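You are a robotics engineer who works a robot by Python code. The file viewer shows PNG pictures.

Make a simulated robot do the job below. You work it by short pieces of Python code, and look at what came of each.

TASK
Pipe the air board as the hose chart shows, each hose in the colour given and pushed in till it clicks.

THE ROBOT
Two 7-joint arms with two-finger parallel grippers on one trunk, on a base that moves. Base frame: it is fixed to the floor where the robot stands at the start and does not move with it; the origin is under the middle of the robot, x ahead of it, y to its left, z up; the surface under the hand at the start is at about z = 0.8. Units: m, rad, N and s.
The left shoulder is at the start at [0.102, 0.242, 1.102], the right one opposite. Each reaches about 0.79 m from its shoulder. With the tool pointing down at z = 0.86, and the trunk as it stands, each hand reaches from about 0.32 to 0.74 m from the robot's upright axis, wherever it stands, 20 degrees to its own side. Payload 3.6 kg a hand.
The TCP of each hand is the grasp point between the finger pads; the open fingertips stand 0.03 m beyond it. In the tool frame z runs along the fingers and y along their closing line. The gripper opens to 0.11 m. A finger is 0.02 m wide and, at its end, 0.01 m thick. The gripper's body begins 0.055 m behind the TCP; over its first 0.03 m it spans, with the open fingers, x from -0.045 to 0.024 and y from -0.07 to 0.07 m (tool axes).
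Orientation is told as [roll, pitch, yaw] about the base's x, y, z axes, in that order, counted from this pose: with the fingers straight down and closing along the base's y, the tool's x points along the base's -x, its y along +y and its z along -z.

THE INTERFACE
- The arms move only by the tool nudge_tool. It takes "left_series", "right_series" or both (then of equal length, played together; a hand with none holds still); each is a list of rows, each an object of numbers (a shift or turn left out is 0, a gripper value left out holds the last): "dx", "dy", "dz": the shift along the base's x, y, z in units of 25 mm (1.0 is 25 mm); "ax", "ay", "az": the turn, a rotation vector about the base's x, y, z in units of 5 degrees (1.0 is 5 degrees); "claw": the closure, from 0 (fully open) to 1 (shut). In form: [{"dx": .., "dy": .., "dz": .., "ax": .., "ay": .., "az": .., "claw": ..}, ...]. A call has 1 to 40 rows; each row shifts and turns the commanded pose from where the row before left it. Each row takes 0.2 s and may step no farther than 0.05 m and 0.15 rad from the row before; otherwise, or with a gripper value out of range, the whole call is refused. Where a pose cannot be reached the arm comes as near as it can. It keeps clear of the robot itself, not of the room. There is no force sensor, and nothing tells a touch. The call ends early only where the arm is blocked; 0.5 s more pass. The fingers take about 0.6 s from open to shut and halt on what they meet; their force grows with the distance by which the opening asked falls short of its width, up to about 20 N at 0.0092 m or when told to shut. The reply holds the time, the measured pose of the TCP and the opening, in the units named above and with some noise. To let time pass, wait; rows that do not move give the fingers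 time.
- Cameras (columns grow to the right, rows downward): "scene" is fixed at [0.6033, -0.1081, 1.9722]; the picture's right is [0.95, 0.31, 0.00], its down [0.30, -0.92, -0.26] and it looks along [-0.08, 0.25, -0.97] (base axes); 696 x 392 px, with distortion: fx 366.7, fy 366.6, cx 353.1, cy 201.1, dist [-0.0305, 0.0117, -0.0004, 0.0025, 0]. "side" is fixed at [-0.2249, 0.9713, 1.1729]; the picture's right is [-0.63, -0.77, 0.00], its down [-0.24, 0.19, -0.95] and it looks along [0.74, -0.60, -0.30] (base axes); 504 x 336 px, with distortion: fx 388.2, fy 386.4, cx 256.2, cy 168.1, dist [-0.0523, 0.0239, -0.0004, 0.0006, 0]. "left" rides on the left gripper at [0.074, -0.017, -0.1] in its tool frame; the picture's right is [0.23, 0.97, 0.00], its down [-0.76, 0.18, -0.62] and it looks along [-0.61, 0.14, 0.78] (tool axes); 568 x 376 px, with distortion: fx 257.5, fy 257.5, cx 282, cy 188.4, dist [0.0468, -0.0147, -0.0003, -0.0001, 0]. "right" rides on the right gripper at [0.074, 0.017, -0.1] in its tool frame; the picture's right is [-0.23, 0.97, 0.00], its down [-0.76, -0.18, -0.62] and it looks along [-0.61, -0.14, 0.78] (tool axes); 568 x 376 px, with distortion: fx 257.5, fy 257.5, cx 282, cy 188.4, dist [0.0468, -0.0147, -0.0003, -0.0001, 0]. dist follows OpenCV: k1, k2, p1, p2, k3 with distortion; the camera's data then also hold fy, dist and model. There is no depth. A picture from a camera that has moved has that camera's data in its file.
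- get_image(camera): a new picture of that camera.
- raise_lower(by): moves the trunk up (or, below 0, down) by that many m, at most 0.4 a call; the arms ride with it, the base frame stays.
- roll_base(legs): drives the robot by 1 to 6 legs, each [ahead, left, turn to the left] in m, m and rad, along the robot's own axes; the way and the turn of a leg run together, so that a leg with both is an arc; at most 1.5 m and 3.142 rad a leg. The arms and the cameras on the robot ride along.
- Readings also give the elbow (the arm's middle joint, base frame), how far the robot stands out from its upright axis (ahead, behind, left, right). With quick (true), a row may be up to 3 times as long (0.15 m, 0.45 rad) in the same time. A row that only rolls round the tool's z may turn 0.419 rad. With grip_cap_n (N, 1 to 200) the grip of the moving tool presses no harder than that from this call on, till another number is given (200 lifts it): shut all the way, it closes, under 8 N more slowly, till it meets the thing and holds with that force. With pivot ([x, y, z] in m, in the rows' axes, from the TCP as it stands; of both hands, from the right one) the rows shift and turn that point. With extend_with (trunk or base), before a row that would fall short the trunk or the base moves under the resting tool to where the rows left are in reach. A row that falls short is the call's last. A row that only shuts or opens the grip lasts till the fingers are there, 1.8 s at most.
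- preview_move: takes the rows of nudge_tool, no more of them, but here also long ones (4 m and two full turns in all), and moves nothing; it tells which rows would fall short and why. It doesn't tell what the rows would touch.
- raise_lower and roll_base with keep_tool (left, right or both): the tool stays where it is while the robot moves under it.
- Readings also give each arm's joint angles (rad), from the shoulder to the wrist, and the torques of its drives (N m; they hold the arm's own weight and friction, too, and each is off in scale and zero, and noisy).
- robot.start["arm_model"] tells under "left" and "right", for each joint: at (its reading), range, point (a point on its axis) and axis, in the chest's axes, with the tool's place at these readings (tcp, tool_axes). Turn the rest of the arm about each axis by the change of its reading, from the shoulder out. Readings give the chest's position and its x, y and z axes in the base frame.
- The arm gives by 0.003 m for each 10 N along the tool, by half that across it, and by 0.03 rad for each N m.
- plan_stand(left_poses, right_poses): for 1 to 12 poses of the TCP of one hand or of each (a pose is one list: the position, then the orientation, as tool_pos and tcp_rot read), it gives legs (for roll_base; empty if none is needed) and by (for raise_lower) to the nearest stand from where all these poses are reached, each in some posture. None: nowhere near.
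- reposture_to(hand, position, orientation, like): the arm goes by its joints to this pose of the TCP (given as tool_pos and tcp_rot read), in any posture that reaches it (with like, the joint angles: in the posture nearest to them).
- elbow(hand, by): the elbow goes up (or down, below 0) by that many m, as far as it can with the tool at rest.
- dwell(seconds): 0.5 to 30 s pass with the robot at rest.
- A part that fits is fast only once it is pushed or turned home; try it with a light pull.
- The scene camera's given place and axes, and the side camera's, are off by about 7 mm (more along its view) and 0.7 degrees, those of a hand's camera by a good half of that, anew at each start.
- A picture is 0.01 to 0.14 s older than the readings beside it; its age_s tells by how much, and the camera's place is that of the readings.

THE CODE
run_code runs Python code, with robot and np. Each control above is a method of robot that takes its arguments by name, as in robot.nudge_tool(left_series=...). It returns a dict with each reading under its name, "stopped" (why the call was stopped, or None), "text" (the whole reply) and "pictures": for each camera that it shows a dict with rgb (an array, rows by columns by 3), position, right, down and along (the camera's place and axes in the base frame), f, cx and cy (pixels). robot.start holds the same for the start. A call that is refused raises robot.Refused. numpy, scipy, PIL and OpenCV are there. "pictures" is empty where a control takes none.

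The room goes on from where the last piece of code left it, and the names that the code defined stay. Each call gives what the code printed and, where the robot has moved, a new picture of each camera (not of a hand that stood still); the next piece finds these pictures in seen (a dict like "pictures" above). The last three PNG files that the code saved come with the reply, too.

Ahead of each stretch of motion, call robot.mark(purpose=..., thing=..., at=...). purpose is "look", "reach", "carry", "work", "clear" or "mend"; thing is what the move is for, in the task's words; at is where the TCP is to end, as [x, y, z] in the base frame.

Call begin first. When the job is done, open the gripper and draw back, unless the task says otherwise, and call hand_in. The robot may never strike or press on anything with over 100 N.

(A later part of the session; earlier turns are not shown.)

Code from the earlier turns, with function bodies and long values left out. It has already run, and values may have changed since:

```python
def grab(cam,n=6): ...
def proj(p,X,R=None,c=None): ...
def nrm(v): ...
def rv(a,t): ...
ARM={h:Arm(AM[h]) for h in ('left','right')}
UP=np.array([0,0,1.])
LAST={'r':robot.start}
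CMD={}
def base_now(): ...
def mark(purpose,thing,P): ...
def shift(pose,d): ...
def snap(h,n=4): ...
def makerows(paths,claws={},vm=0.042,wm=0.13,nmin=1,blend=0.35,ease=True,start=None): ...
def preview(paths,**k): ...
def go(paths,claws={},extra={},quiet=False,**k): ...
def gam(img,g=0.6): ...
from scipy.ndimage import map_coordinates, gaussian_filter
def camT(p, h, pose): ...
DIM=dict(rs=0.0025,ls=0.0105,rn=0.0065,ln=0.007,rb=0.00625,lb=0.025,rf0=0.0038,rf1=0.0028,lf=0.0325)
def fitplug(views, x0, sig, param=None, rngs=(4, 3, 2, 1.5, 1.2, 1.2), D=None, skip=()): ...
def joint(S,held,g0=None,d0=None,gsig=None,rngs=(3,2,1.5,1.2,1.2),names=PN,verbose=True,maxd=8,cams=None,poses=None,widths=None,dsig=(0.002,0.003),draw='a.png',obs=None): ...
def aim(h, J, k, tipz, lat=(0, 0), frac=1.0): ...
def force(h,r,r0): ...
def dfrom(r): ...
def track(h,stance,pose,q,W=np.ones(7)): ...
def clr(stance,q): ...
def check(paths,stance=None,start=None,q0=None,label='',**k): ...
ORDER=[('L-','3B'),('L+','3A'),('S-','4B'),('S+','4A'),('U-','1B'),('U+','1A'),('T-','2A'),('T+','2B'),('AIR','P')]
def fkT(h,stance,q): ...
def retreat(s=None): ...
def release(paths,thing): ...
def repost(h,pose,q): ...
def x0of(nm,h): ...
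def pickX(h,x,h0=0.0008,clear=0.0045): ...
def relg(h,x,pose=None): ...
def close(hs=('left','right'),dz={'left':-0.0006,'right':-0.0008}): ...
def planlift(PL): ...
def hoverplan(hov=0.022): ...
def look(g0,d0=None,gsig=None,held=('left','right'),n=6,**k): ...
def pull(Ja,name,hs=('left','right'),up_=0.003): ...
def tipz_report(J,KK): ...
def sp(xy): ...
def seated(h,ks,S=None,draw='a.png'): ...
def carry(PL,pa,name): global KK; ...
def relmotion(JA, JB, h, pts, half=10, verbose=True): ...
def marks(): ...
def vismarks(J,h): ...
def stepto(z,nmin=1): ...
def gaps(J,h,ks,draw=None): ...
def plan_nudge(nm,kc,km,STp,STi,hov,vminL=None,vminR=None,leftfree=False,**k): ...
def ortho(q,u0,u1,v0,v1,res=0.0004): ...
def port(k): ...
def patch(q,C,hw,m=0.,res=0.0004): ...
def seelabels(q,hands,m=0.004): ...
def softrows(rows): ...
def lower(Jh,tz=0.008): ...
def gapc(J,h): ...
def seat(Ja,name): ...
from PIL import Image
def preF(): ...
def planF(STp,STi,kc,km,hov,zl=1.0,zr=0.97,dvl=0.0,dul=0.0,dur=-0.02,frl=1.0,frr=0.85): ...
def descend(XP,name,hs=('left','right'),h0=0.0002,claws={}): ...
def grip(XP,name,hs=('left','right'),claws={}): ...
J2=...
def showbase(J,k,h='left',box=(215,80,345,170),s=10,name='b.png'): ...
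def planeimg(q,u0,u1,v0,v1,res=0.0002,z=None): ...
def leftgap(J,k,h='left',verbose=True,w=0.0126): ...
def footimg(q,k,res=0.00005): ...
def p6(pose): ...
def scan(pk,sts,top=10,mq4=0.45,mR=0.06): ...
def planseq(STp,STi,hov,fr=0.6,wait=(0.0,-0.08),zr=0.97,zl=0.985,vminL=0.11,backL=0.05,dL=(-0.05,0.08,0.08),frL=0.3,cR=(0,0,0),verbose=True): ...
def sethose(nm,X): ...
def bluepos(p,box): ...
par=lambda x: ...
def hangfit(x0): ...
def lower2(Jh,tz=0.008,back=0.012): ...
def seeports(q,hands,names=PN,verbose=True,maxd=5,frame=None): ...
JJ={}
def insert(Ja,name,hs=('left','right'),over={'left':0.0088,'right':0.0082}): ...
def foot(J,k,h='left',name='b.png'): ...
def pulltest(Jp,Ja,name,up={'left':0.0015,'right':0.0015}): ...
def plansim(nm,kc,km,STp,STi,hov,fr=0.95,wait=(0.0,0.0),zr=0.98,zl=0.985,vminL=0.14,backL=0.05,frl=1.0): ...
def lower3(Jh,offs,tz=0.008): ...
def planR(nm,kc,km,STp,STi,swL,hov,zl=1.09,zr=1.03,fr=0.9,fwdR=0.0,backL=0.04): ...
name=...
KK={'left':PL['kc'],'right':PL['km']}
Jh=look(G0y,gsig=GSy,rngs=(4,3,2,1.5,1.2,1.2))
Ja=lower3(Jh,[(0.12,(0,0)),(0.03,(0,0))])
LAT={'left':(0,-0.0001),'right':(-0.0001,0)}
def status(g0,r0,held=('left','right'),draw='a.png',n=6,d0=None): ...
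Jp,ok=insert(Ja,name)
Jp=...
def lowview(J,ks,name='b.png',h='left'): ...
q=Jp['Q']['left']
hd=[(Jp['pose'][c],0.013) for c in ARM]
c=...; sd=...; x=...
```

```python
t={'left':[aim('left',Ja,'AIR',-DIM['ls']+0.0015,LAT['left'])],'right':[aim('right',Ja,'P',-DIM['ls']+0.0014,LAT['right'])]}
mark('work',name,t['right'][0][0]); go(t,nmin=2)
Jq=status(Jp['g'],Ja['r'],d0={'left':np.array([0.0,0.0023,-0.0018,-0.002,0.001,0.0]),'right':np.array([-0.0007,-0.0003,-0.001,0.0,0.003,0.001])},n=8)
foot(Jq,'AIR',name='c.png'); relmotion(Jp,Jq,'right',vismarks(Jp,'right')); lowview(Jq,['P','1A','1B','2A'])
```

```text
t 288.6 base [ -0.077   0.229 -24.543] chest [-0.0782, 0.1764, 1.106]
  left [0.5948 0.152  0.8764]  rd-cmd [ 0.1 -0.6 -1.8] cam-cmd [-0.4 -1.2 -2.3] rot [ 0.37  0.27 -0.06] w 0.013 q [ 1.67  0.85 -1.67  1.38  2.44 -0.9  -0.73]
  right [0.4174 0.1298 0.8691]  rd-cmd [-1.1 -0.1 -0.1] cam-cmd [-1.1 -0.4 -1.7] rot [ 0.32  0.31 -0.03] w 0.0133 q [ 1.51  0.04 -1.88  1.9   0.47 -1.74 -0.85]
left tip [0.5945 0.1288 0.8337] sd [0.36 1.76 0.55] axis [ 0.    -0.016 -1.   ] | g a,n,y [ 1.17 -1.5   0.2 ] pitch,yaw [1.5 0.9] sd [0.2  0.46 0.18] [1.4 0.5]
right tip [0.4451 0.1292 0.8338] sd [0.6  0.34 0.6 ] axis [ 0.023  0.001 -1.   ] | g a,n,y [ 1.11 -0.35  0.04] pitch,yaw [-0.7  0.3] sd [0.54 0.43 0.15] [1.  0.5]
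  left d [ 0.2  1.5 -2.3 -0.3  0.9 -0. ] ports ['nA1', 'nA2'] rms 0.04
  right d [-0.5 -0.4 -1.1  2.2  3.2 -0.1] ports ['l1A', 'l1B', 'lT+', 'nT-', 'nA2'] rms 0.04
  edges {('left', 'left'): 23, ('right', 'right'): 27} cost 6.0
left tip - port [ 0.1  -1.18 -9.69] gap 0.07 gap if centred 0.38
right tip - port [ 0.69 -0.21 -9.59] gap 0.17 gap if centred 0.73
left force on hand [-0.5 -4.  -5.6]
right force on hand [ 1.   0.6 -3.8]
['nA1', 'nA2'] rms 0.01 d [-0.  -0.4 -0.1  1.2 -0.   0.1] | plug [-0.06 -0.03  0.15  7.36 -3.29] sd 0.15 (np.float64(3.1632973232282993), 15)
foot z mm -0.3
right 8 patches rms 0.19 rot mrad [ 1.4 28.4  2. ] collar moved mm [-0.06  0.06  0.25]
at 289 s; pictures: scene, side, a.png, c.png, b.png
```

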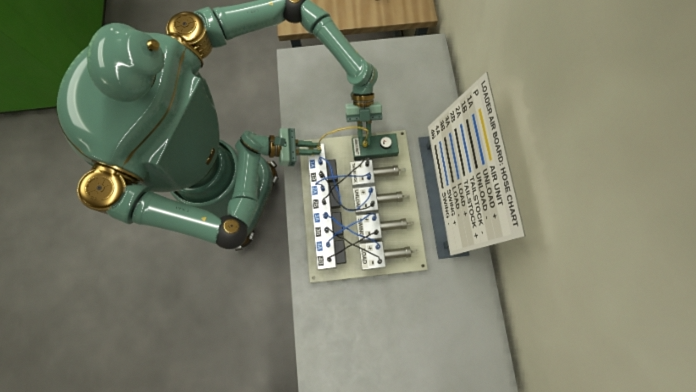

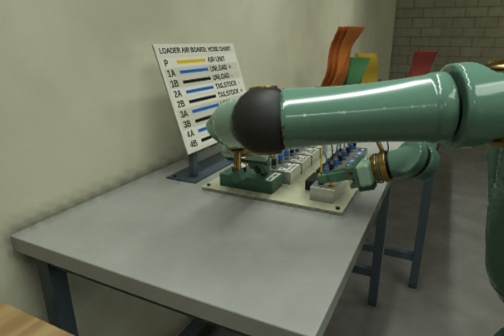

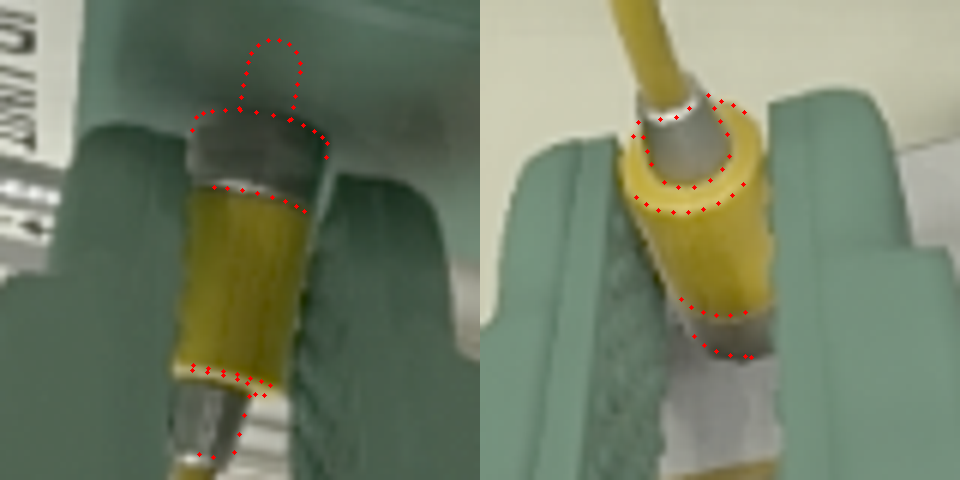

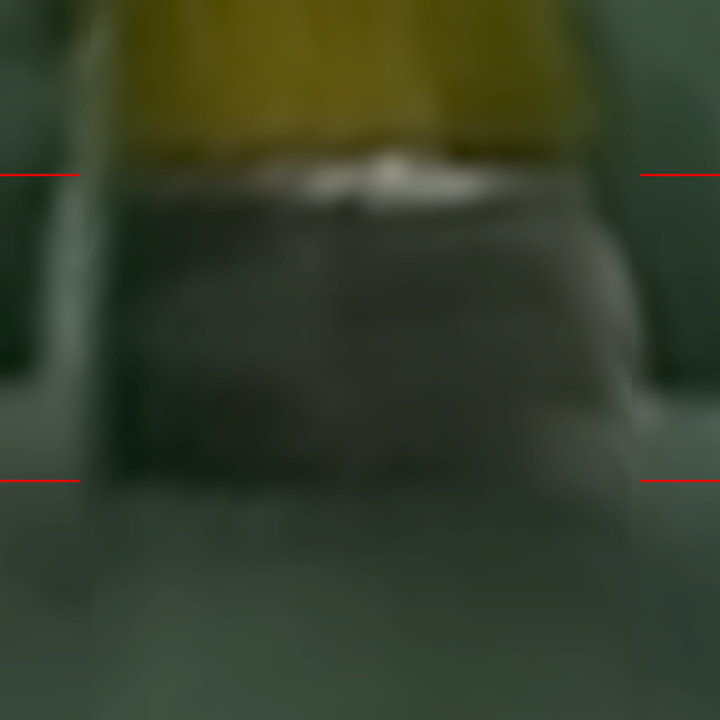

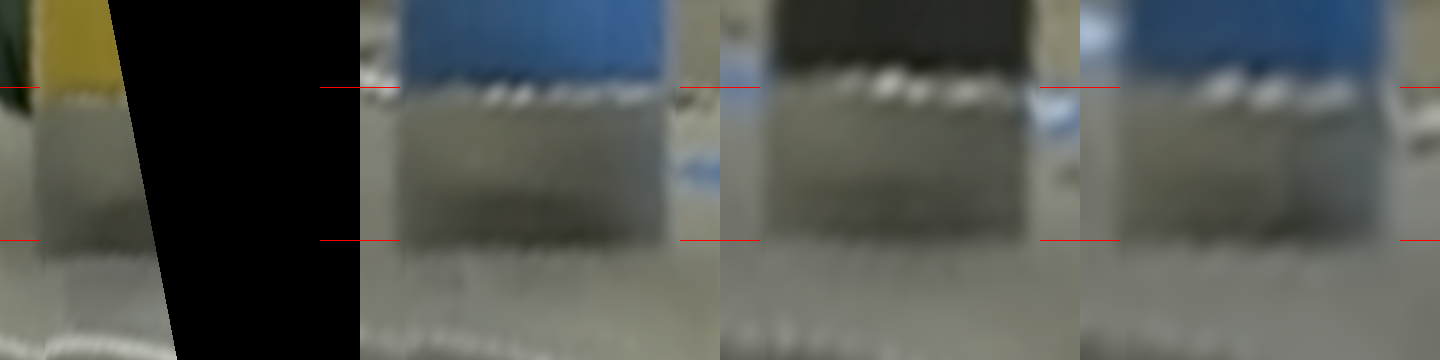

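```python
DONE=ORDER[:9]; SKIP=set(); rt=retreat()
fin={'left':[rt['left'][0],shift(CMD['left'],(0.0,0.07,0.065)),shift(CMD['left'],(-0.02,0.15,0.12))],
     'right':[rt['right'][0],shift(CMD['right'],(-0.06,-0.015,0.03)),(np.array([0.315,-0.04,0.965]),CMD['right'][1])]}
q=check(fin); preview(fin)
rows,poses=makerows(fin,vm=0.035); b=base_now(); q={h:np.array(LAST['r'][h+'_joint angles']) for h in ARM}
for j in range(len(rows['left'])):
    for h in ARM: q[h]=track(h,b,poses[h][j],q[h])
    print(j,poses['left'][j][0].round(3),poses['right'][j][0].round(3),np.round(clr(b,q),3))
```

```text
row 6 right no ik
row 7 right no ik
 8 rows; arms,chart,archL,archR,torso,mL,mR [0.113 0.134 0.001 0.006 0.022 0.232 0.053] at [0 0 0 0 2 7 5] end [0.293 0.252 0.138 0.081 0.047 0.232 0.053]
8 rows right hand would fall short: row 7, 8 (row 7: joint 4 at its end (1 is at the shoulder); short by 0.011 m and 0.0 rad; the last pose is in reach with the trunk moved by 0.05 m; with extend_with the robot looks for a place from which the rows are in reach)
0 [0.595 0.164 0.889] [0.403 0.13  0.874] [ 0.11   0.133 -0.001  0.005  0.057  0.408  0.465]
1 [0.595 0.188 0.912] [0.381 0.125 0.884] [0.147 0.149 0.024 0.025 0.036 0.381 0.467]
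2 [0.594 0.212 0.933] [0.365 0.116 0.895] [0.182 0.167 0.048 0.043 0.024 0.348 0.381]
3 [0.591 0.234 0.95 ] [0.353 0.091 0.909] [0.217 0.185 0.069 0.054 0.021 0.322 0.274]
4 [0.588 0.25  0.962] [0.344 0.062 0.922] [0.246 0.2   0.085 0.066 0.027 0.303 0.184]
5 [0.584 0.265 0.972] [0.335 0.033 0.934] [0.274 0.215 0.1   0.073 0.038 0.285 0.106]
6 [0.58  0.28  0.983] [0.327 0.004 0.946] [0.298 0.23  0.116 0.082 0.05  0.265 0.04 ]
Traceback (most recent call last):
  File "code181", line 9, in <module>
    print(j,poses['left'][j][0].round(3),poses['right'][j][0].round(3),np.round(clr(b,q),3))
                                                                                ~~~^^^^^
  File "code38", line 23, in clr
    C={h:caps(h,stance,q[h]) for h in ARM}
         ~~~~^^^^^^^^^^^^^^^
  File "code10", line 13, in caps
    cp,cr=chest(stance); P,R,ax,pt=ARM[h].fk(q,True); T=lambda x:cp+cr@x
                                   ~~~~~~~~~^^^^^^^^
  File "code5", line 16, in fk
    Ri=rv(s.a[i],q[i]-s.q0[i]); t=t+R@(s.p[i]-Ri@s.p[i]); R=R@Ri
                 ~^^^
TypeError: 'NoneType' object is not subscriptable
at 289 s; pictures: scene, side
```

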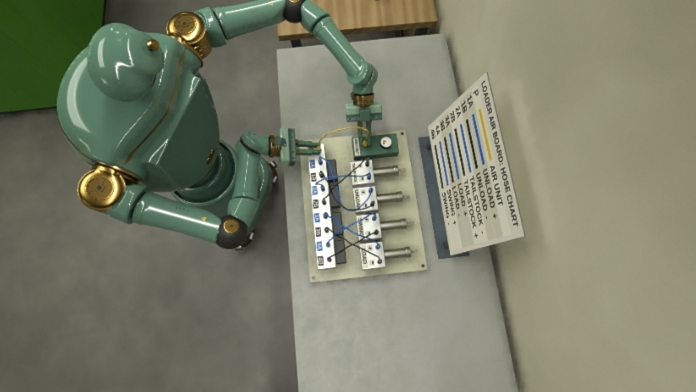

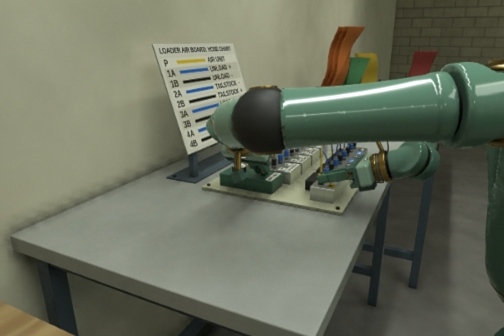

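```python
for P_,pit in [((0.315,0.04,0.955),10),((0.31,0.05,0.955),15),((0.31,0.03,0.96),20)]:
    fin['right']=[rt['right'][0],(CMD['right'][0]+[-0.06,-0.015,0.03],rv(np.array([0,1.,0]),np.radians(pit*0.4))@CMD['right'][1]),(np.array(P_),rv(np.array([0,1.,0]),np.radians(pit))@CMD['right'][1])]
    q=check(fin); qf=camT(Jq['S']['right'],'right',fin['right'][-1]); print(proj(qf,np.array([port(k) for k in ['P','4B','AIR','L-']])).round(0).tolist())
```

```text
6 rows; arms,chart,archL,archR,torso,mL,mR [0.115 0.135 0.002 0.007 0.016 0.232 0.032] at [0 0 0 0 3 5 5] end [0.255 0.252 0.138 0.096 0.02  0.232 0.032]
[[210.0, 136.0], [577.0, 46.0], [207.0, 42.0], [525.0, -54.0]]
 6 rows; arms,chart,archL,archR,torso,mL,mR [0.114 0.135 0.001 0.007 0.013 0.232 0.047] at [0 0 0 0 4 5 5] end [0.244 0.252 0.138 0.102 0.014 0.232 0.047]
[[213.0, 117.0], [592.0, 20.0], [204.0, 14.0], [544.0, -93.0]]
 6 rows; arms,chart,archL,archR,torso,mL,mR [0.116 0.135 0.002 0.008 0.022 0.232 0.052] at [0 0 0 0 3 5 5] end [0.263 0.252 0.138 0.103 0.031 0.232 0.052]
[[192.0, 110.0], [568.0, 11.0], [180.0, -3.0], [532.0, -117.0]]
at 289 s; pictures: none, as the robot has not moved
```

```python
pit=8; Ry=lambda a:rv(np.array([0,1.,0]),np.radians(a))@CMD['right'][1]
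fin['right']=[rt['right'][0],(CMD['right'][0]+[-0.055,-0.012,0.028],Ry(pit*0.4)),(np.array([0.328,0.055,0.945]),Ry(pit))]
q=check(fin); 
rows,_=makerows(fin,vm=0.035); pv=robot.preview_move(**{h+'_series':rows[h] for h in rows}); print(pv['text'][:200])
if 'every row is in reach' in pv['text']:
    r=release(fin,name)
```

```text
6 rows; arms,chart,archL,archR,torso,mL,mR [0.114 0.135 0.001 0.007 0.019 0.232 0.098] at [0 0 0 0 4 5 5] end [0.244 0.252 0.138 0.083 0.02  0.232 0.098]
every row is in reach
t 291.5 base [ -0.077   0.229 -24.543] chest [-0.0802, 0.1762, 1.1067]
  left [0.5742 0.3031 0.9986]  rd-cmd [-0.5  0.5  0.4] cam-cmd [-0.3  1.7  0.8] rot [-0.25 -0.05 -0.23] w 0.0328 q [ 1.89  1.28 -1.6   1.59  2.63 -1.3  -0.62]
  right [0.328  0.0548 0.9459]  rd-cmd [-0.  -0.2  0.9] cam-cmd [ 0.8  0.5 -0.5] rot [ 0.2  -0.16  0.34] w 0.0332 q [ 1.56  0.37 -1.67  2.42  0.85 -2.01 -0.91]
at 292 s; pictures: scene, right, left, side
```

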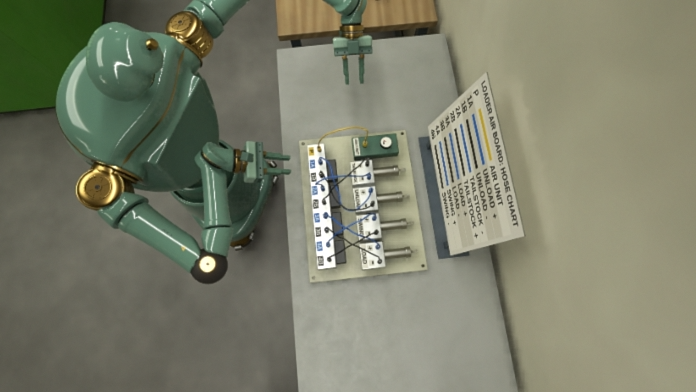

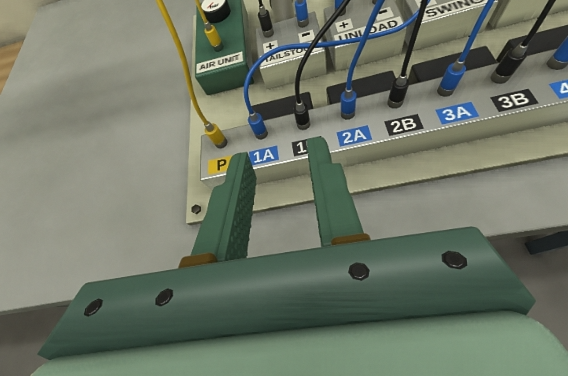

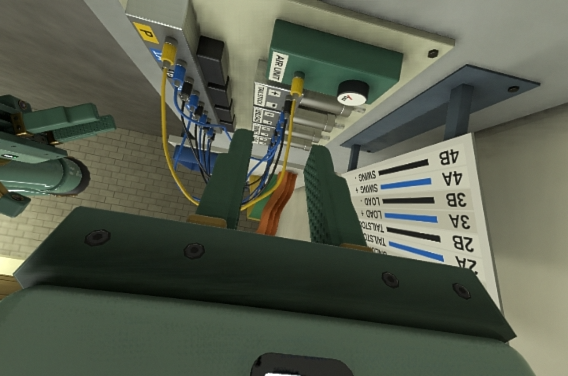

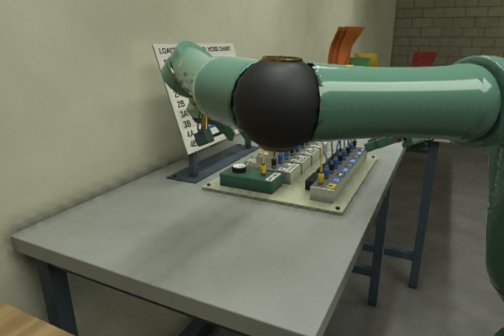

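```python
S={c:snap(c,8) for c in ARM}
Jf=joint(S,[],d0={'left':np.array([0,0.002,0,0,0,0.]),'right':np.zeros(6)},verbose=True,draw=None); Jf['S']=S
print('now'); gaps(Jf,'right',['P','1A','1B','2A','2B','3A','3B','AIR','T+','T-'],draw=None); gaps(Jf,'left',['P','1A','AIR','T+'],draw=None)
print('hover picture of the last hose'); gaps(Jh,'right',['T+','T-','U+','U-','S+','S-','L+','3A','3B'],draw=None); gaps(Jh,'left',['3B','4A','4B','L+','L-'],draw=None)
ps=grab('scene',10); img=np.clip(ps['rgbf'],0,255).astype(np.uint8)
Image.fromarray(img[60:290,285:535]).resize((1500,1380),Image.LANCZOS).rotate(90,expand=True).save('a.png')
Image.fromarray(gam(np.clip(S['right']['rgbf'],0,255).astype(np.uint8)[0:190,170:568],0.8)).resize((1592,760),Image.LANCZOS).save('b.png')
Image.fromarray(gam(np.clip(S['left']['rgbf'],0,255).astype(np.uint8)[20:220,120:340],0.8)).resize((1320,1200),Image.LANCZOS).rotate(180).save('c.png')
```

```text
left d [ 1.2  3.4 -0.3 -3.5 -2.1 -1.5] ports ['lP', 'lT+', 'lT-', 'nA1', 'nA2'] rms 0.06
  right d [-0.2 -0.1 -0.4  1.7 -2.6  4.5] ports ['l2A', 'l2B', 'l3A', 'l3B', 'lT+', 'lT-', 'lU+', 'nA1', 'nA2'] rms 0.07
  edges {} cost 5.7
now
  right P gap mm -0.2 +- 0.28 55
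  right 1A gap mm 0.34 +- 0.31 54
  right 1B gap mm -0.31 +- 0.31 49
  right 2A gap mm 0.6 +- 0.29 49
  right 2B gap mm 0.49 +- 0.25 58
  right 3A gap mm 0.65 +- 0.23 56
  right 3B gap mm 0.53 +- 0.21 52
  right AIR gap mm 0.43 +- 0.21 57
  right T+ gap mm 0.47 +- 0.17 58
  right T- gap mm 0.34 +- 0.23 45
  left P gap mm 0.78 +- 0.17 56
  left 1A gap mm 0.68 +- 0.18 51
  left AIR gap mm 0.02 +- 0.21 56
  left T+ gap mm 0.47 +- 0.19 42
hover picture of the last hose
  right T+ gap mm 0.94 +- 0.39 30
  right T- gap mm 0.01 +- 0.46 29
  right U+ gap mm 1.29 +- 0.42 51
  right U- gap mm 0.82 +- 0.32 58
  right S+ gap mm 0.75 +- 0.39 56
  right S- gap mm 1.1 +- 0.26 70
  right L+ gap mm 0.72 +- 0.25 70
  right 3A gap mm 0.73 +- 0.41 27
  right 3B gap mm 0.72 +- 0.32 20
  left 3B gap mm 0.27 +- 0.2 58
  left 4A gap mm 0.05 +- 0.26 46
  left 4B gap mm 0.16 +- 0.23 58
  left L+ gap mm 1.16 +- 0.34 51
  left L- gap mm 0.02 +- 0.33 47
at 292 s; pictures: a.png, b.png, c.png
```

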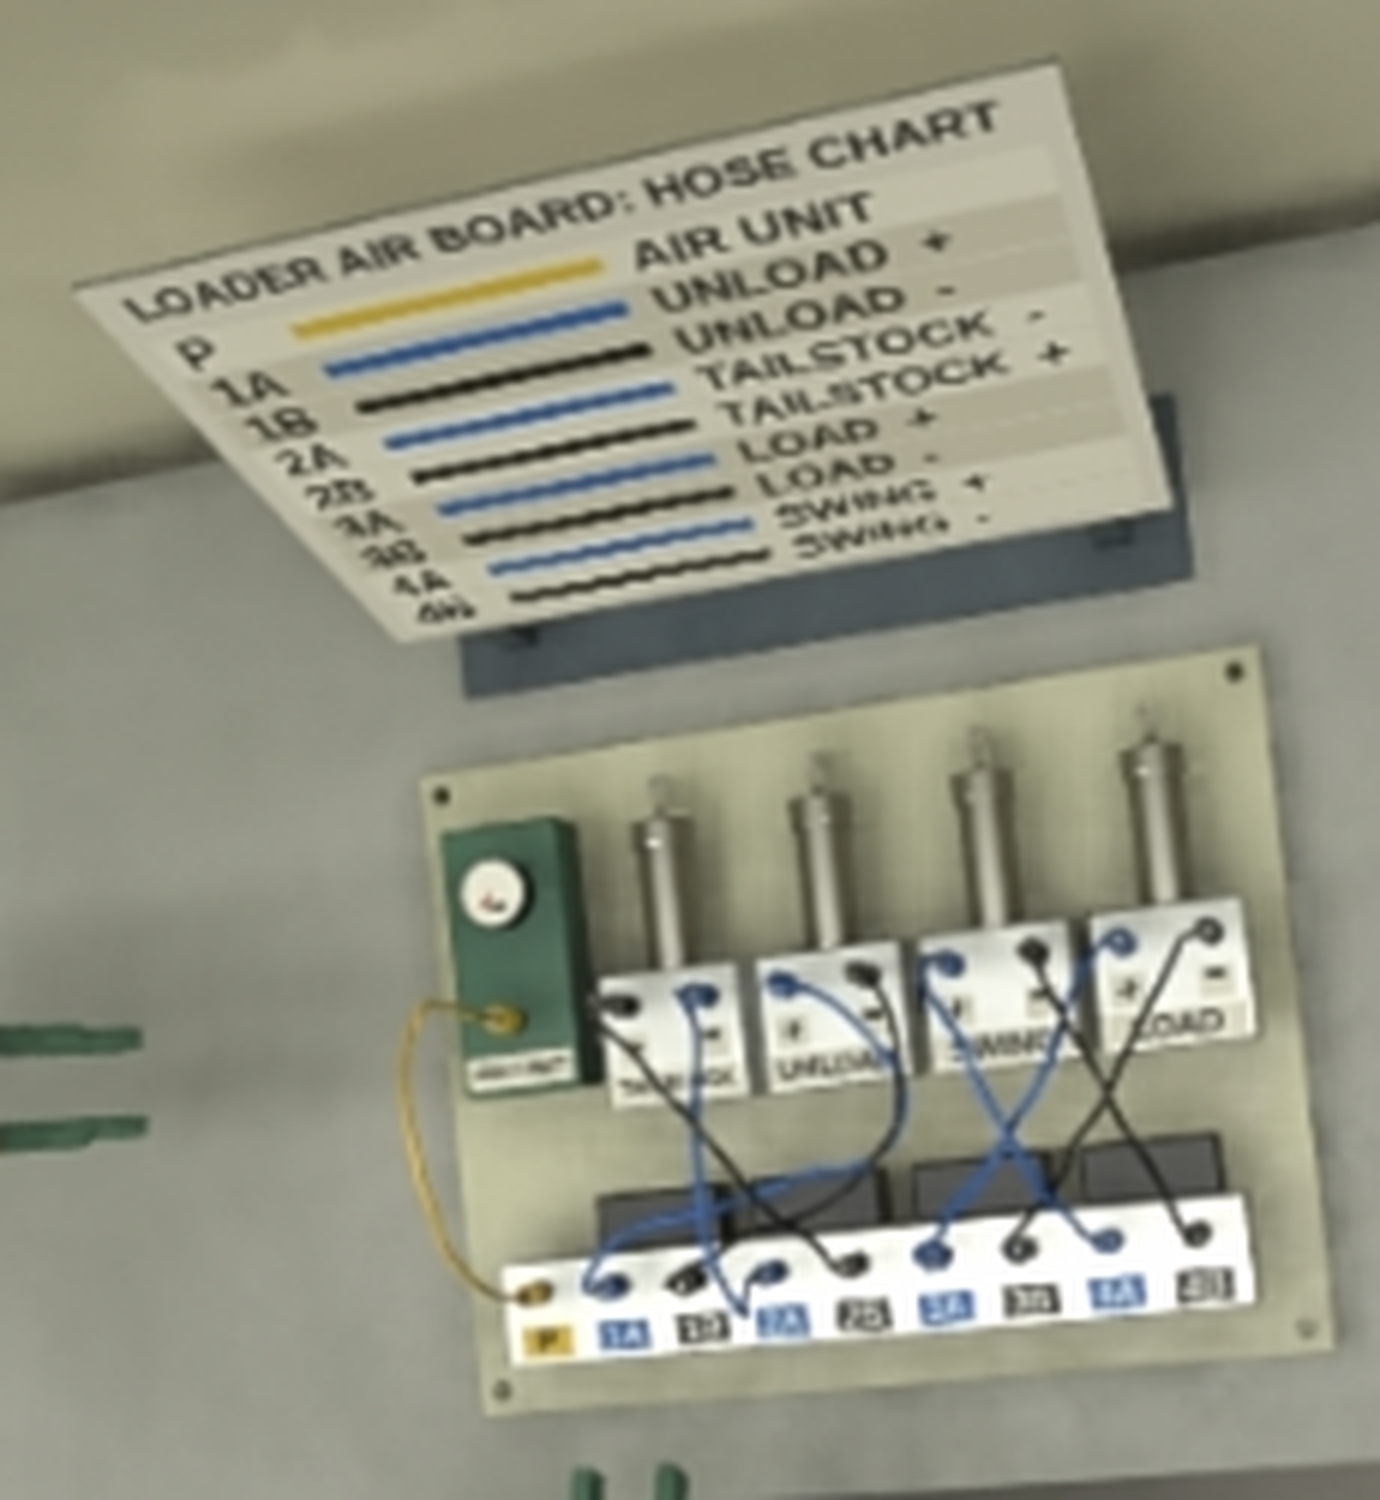

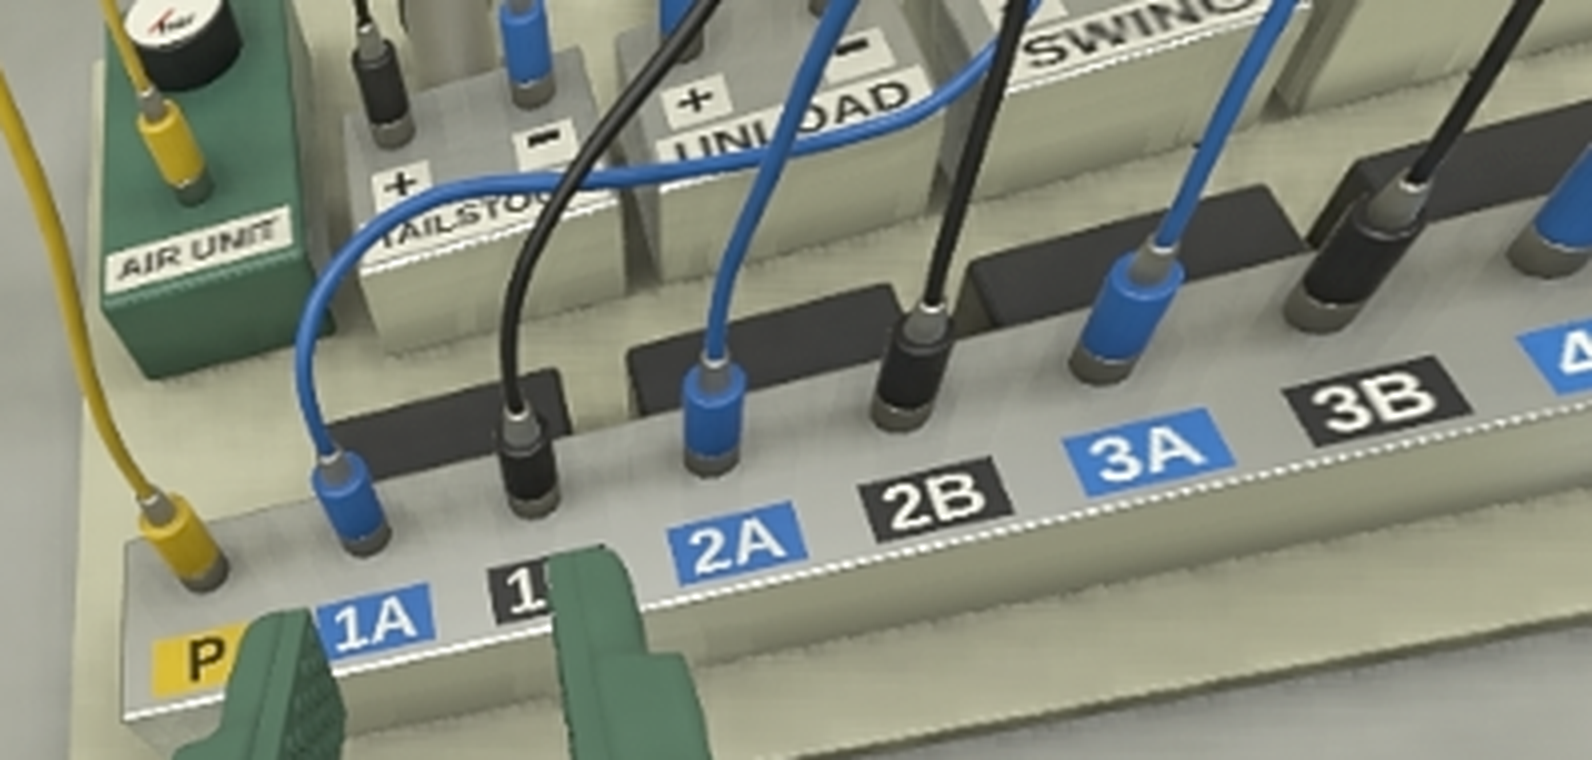

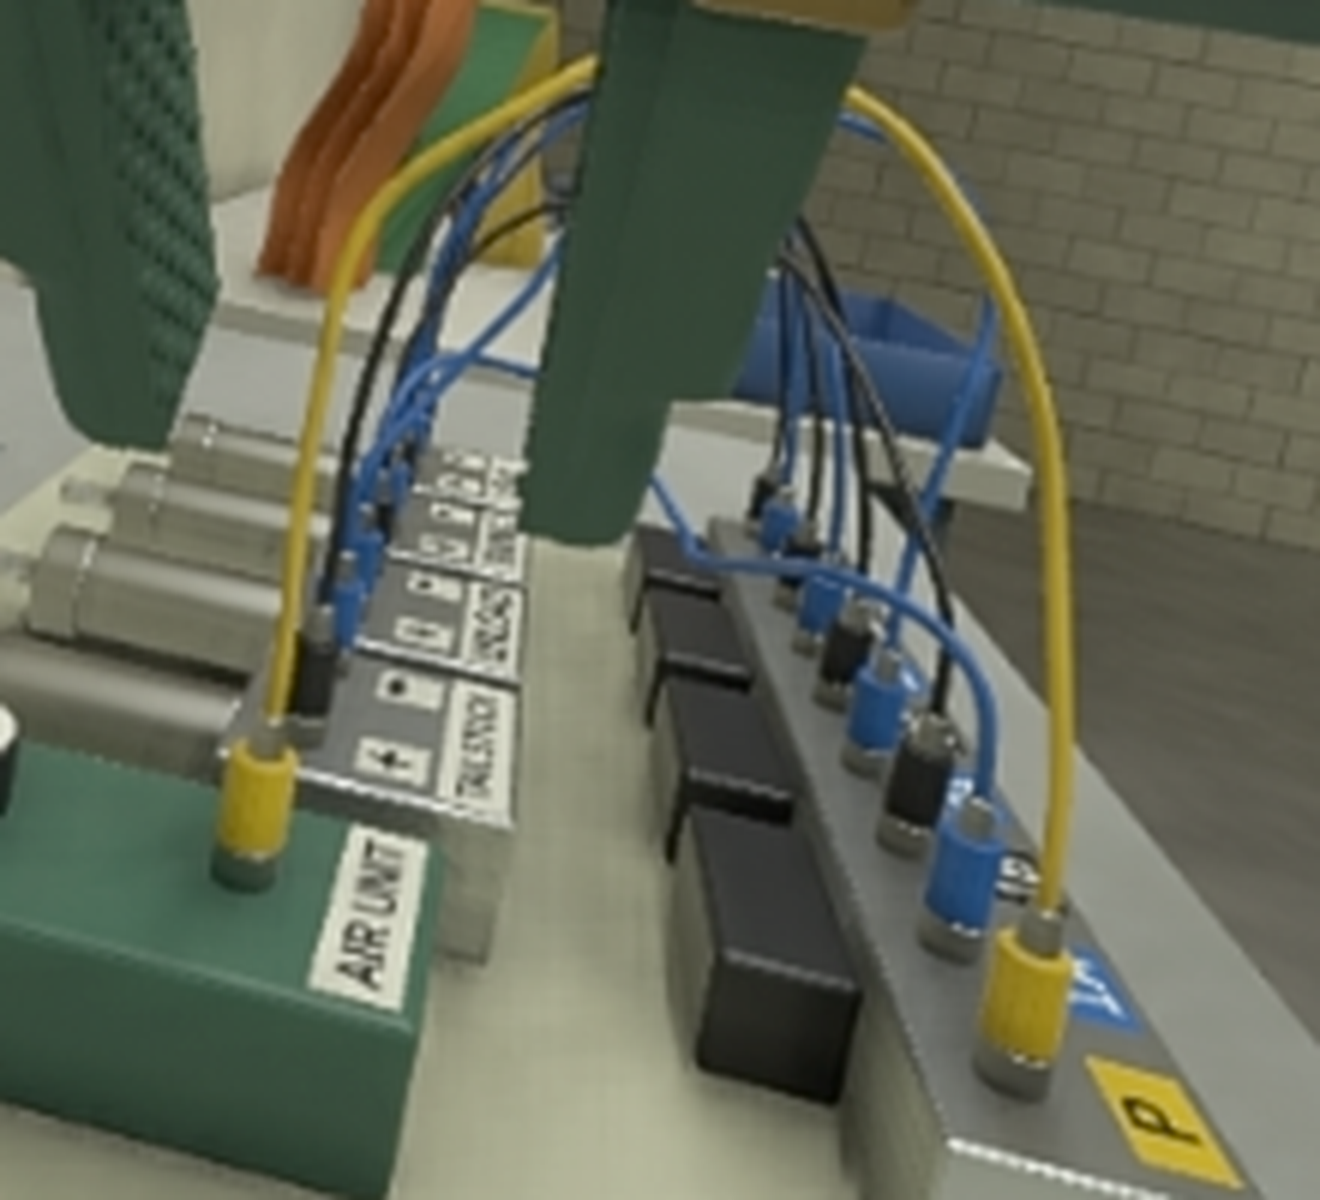

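```python
J7=JJ['all']
def footz(q,k,cols=(150,210)):
    im=footimg(q,k); pr=im[:,cols[0]:cols[1]].astype(float).mean((1,2)); g=np.gradient(gaussian_filter(pr,4)); j=195+np.argmax(g[195:285]); return round((0.012-j*0.00005)*1000,2),im
_save=DONE; DONE=ORDER[:5]; KKs=dict(KK); KK={'left':'U+','right':'1A'}; _,qA=leftgap(J2,'U+'); DONE=ORDER[:6]; KK={'left':'T-','right':'2A'}; _,qB=leftgap(J7,'T-'); DONE=_save; KK=KKs
ims=[]
for nm_,q,k,cols in [('left cam U-',qA,'U-',(170,260)),('left cam U+',qB,'U+',(190,280)),('right cam U+',J7['Q']['right'],'U+',(120,240)),('right cam U-',J7['Q']['right'],'U-',(120,240)),('right cam S+',J7['Q']['right'],'S+',(120,240))]:
    z,im=footz(q,k,cols); print(nm_,z); ims.append(im)
Image.fromarray(np.hstack(ims)).save('a.png')
q=J7['Q']['right']; hd=[(J7['pose'][c],0.013) for c in ARM]
for k in ('U+','U-','S+'):
    x,sd,c=fitplug([(q,hd)],[0,0,0,0,0],[0.0002,0.0002,0.003,0.02,0.02],param=lambda x:(port(k)+x[:3],nrm(np.r_[x[3:],-1])),rngs=(2,1.5,1.2),skip=('s','t')); print(k,(x*1000).round(2),(sd*1000).round(2),c)
```

```text
['l3A', 'lT-', 'lU+', 'lU-', 'nU+', 'nU-', '2B', 'T-'] rms 0.06 d [-0.  -0.1 -0.1 -1.6 -0.1 -1.3] | plug [ 0.07  0.01 16.76 -4.23 -0.82] sd 0.15 (np.float64(3.53056799094682), 22)
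['lT+', 'lT-', 'lU+', 'nT+', 'nT-', 'nU+', '2B', 'T+'] rms 0.07 d [0.  0.  0.  0.6 0.6 0.5] | plug [  0.08  -0.01  16.15 -14.73   0.96] sd 0.18 (np.float64(5.499581022376104), 19)
left cam U- -0.15
left cam U+ 0.6
right cam U+ 0.15
right cam U- -0.05
right cam S+ -0.05
U+ [-0.02 -0.13  0.67 -8.08 43.04] [ 0.2   0.12  0.24 17.45  7.14] (np.float64(12.795025055724288), 73)
U- [  0.04   0.14   0.48 -12.11  -3.07] [ 0.19  0.12  0.21 17.85  7.48] (np.float64(9.917724180930378), 65)
S+ [-0.02 -0.08  0.53  5.06 20.02] [ 0.19  0.15  0.25 18.5  12.34] (np.float64(4.403140888424848), 36)
at 292 s; pictures: a.png
```

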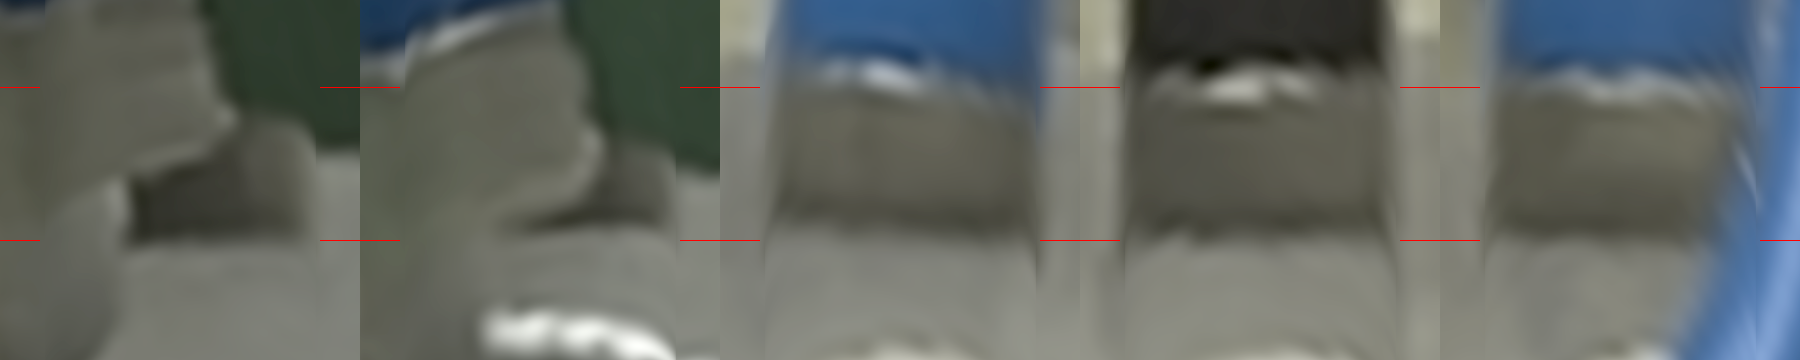

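```python
rows_=[]
for nm_,J_ in (('t229',J7),('t282',Jh),('t285',Ja),('t292',Jf)):
    q=J_['Q']['right']; ims=[]; o=[]
    for k in ('T+','T-','U+','U-'):
        uv=proj(q,port(k))[0]
        z,im=footz(q,k,(120,240)); ims.append(im); o.append((k,z,uv.round(0).tolist()))
    print(nm_,o); rows_.append(np.hstack(ims))
Image.fromarray(np.vstack(rows_)).save('a.png')
```

```text
t229 [('T+', np.float64(2.25), [210.0, 79.0]), ('T-', np.float64(2.25), [252.0, 67.0]), ('U+', np.float64(0.15), [297.0, 55.0]), ('U-', np.float64(-0.05), [344.0, 42.0])]
t282 [('T+', np.float64(0.1), [341.0, 168.0]), ('T-', np.float64(0.2), [370.0, 163.0]), ('U+', np.float64(0.9), [400.0, 157.0]), ('U-', np.float64(0.25), [431.0, 150.0])]
t285 [('T+', np.float64(-0.3), [343.0, 44.0]), ('T-', np.float64(-0.25), [392.0, 30.0]), ('U+', np.float64(0.0), [444.0, 15.0]), ('U-', np.float64(-0.3), [500.0, -1.0])]
t292 [('T+', np.float64(-0.1), [268.0, 33.0]), ('T-', np.float64(-0.15), [303.0, 23.0]), ('U+', np.float64(0.2), [339.0, 12.0]), ('U-', np.float64(0.8), [378.0, 1.0])]
at 292 s; pictures: a.png
```

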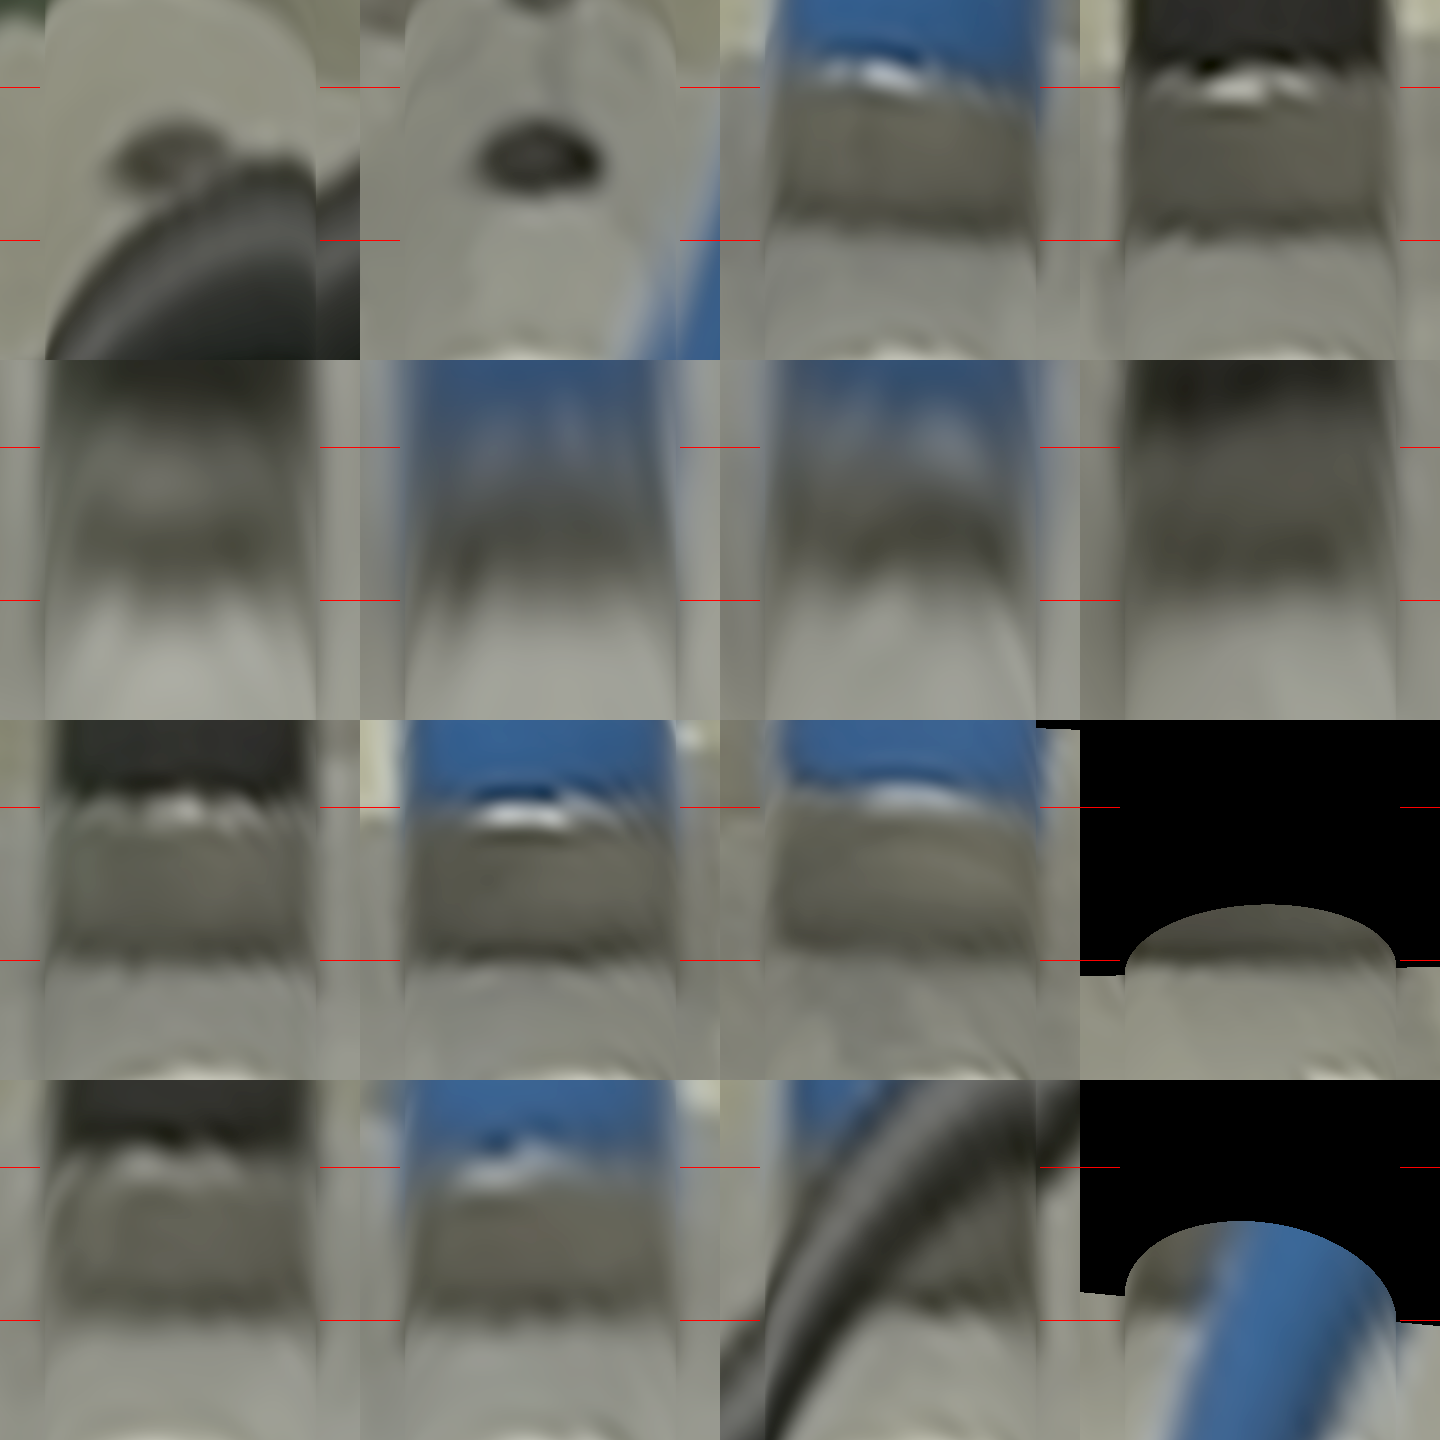

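```python
def tilts(J,h,ks):
    q=J['Q'][h]; hd=[(J['pose'][c],0.013 if J is not Jf else 0.033) for c in ARM]
    for k in ks:
        uv=proj(q,port(k)+UP*0.012)[0]
        if not(8<uv[0]<560 and 8<uv[1]<300): continue
        x,sd,c=fitplug([(q,hd)],[0,0,0,0,0],[0.0003,0.0003,0.003,0.04,0.04],param=lambda x:(port(k)+x[:3],nrm(np.r_[x[3:],-1])),rngs=(2,1.5,1.2),skip=('s','t'))
        print(' ',h,k,'xyz',(x[:3]*1000).round(2),'tip dir deg',np.degrees(x[3:]).round(1),'sd',np.degrees(sd[3:]).round(1),c[1])
for nm_,J_ in (('t229',J7),('t285',Ja),('t292',Jf)):
    print(nm_); tilts(J_,'right',[k for k in ['P','1A','1B','2A','2B','3A','3B','AIR','T+','T-','U+','U-','S+'] if not(J_ is J7 and k in('P','2A','2B','AIR','T+','T-')) and not (J_ is Ja and k in ('P','AIR'))])
print('t285 left'); tilts(Ja,'left',['1A','1B','2A','2B','3A'])
```

```text
t229
  right 1A xyz [-0.23 -0.23  0.8 ] tip dir deg [0.6 1.2] sd [0.9 1.1] 67
  right 1B xyz [-0.08 -0.02 -0.37] tip dir deg [ 1.3 -0.7] sd [1.4 1.1] 29
  right 3A xyz [-0.43  0.17  1.15] tip dir deg [0.6 0.1] sd [0.7 0.6] 60
  right 3B xyz [-0.18  0.16  0.87] tip dir deg [1.9 0.2] sd [0.5 0.7] 69
  right U+ xyz [-0.05 -0.08  0.51] tip dir deg [-1.6  2.7] sd [1.5 0.5] 74
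  right U- xyz [0.04 0.17 0.29] tip dir deg [-1.9  0.2] sd [1.5 0.5] 65
  right S+ xyz [ 0.01 -0.03  0.45] tip dir deg [-0.   1.6] sd [2.  1.1] 36
t285
  right 1A xyz [-0.21 -0.13  0.21] tip dir deg [-1.   1.1] sd [0.9 0.5] 40
  right 1B xyz [-0.34 -0.    0.61] tip dir deg [2.5 1.5] sd [1.  0.8] 51
  right 2A xyz [-0.33  0.2   0.86] tip dir deg [ 1.  -0.2] sd [0.6 0.7] 64
  right T+ xyz [ 0.   -0.05  0.07] tip dir deg [-0.9  0.7] sd [1.7 0.6] 66
  right T- xyz [-0.05  0.03  0.22] tip dir deg [ 0.4 -1. ] sd [2.  0.9] 41
t292
  right P xyz [ 0.09 -0.22 -0.48] tip dir deg [-0.7 -0.3] sd [1.3 0.9] 66
  right 1A xyz [-0.09  0.04  0.22] tip dir deg [-1.2  0.4] sd [1.5 0.6] 68
  right 1B xyz [-0.04  0.06 -0.27] tip dir deg [-0.2  0.8] sd [1.2 0.5] 59
  right 2A xyz [-0.1   0.03  0.17] tip dir deg [-1.6  0.6] sd [1.4 0.5] 64
  right 2B xyz [-0.01  0.    0.63] tip dir deg [0.9 1.4] sd [1.1 0.8] 66
  right 3A xyz [-0.1   0.09  0.2 ] tip dir deg [-1.   1.8] sd [1.  0.8] 66
  right 3B xyz [-0.08 -0.04  0.12] tip dir deg [0.  2.8] sd [0.9 0.9] 65
  right AIR xyz [-0.16  0.27  0.33] tip dir deg [-0.  -0.4] sd [1.5 0.8] 68
  right T+ xyz [ 0.03 -0.04  0.16] tip dir deg [-1.7 -0.1] sd [1.6 0.5] 69
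  right T- xyz [-0.03  0.03  0.44] tip dir deg [ 0.1 -0.5] sd [1.8 0.7] 46
t285 left
  left 1A xyz [-0.04  0.06  0.3 ] tip dir deg [-0.1 -0.9] sd [0.9 1.2] 66
  left 1B xyz [-0.3   0.08  0.68] tip dir deg [ 1.6 -1.3] sd [0.9 1.4] 67
  left 2A xyz [-0.15  0.01  0.32] tip dir deg [ 0.3 -1.3] sd [1.  1.8] 65
  left 2B xyz [-0.17  0.03  0.7 ] tip dir deg [-0.2 -1.9] sd [0.8 1.7] 61
  left 3A xyz [-0.31  0.07  0.56] tip dir deg [ 0.4 -1.8] sd [0.9 2. ] 60
at 292 s; pictures: none, as the robot has not moved
```

Request:
hand_in()

```text
Handed in.
```

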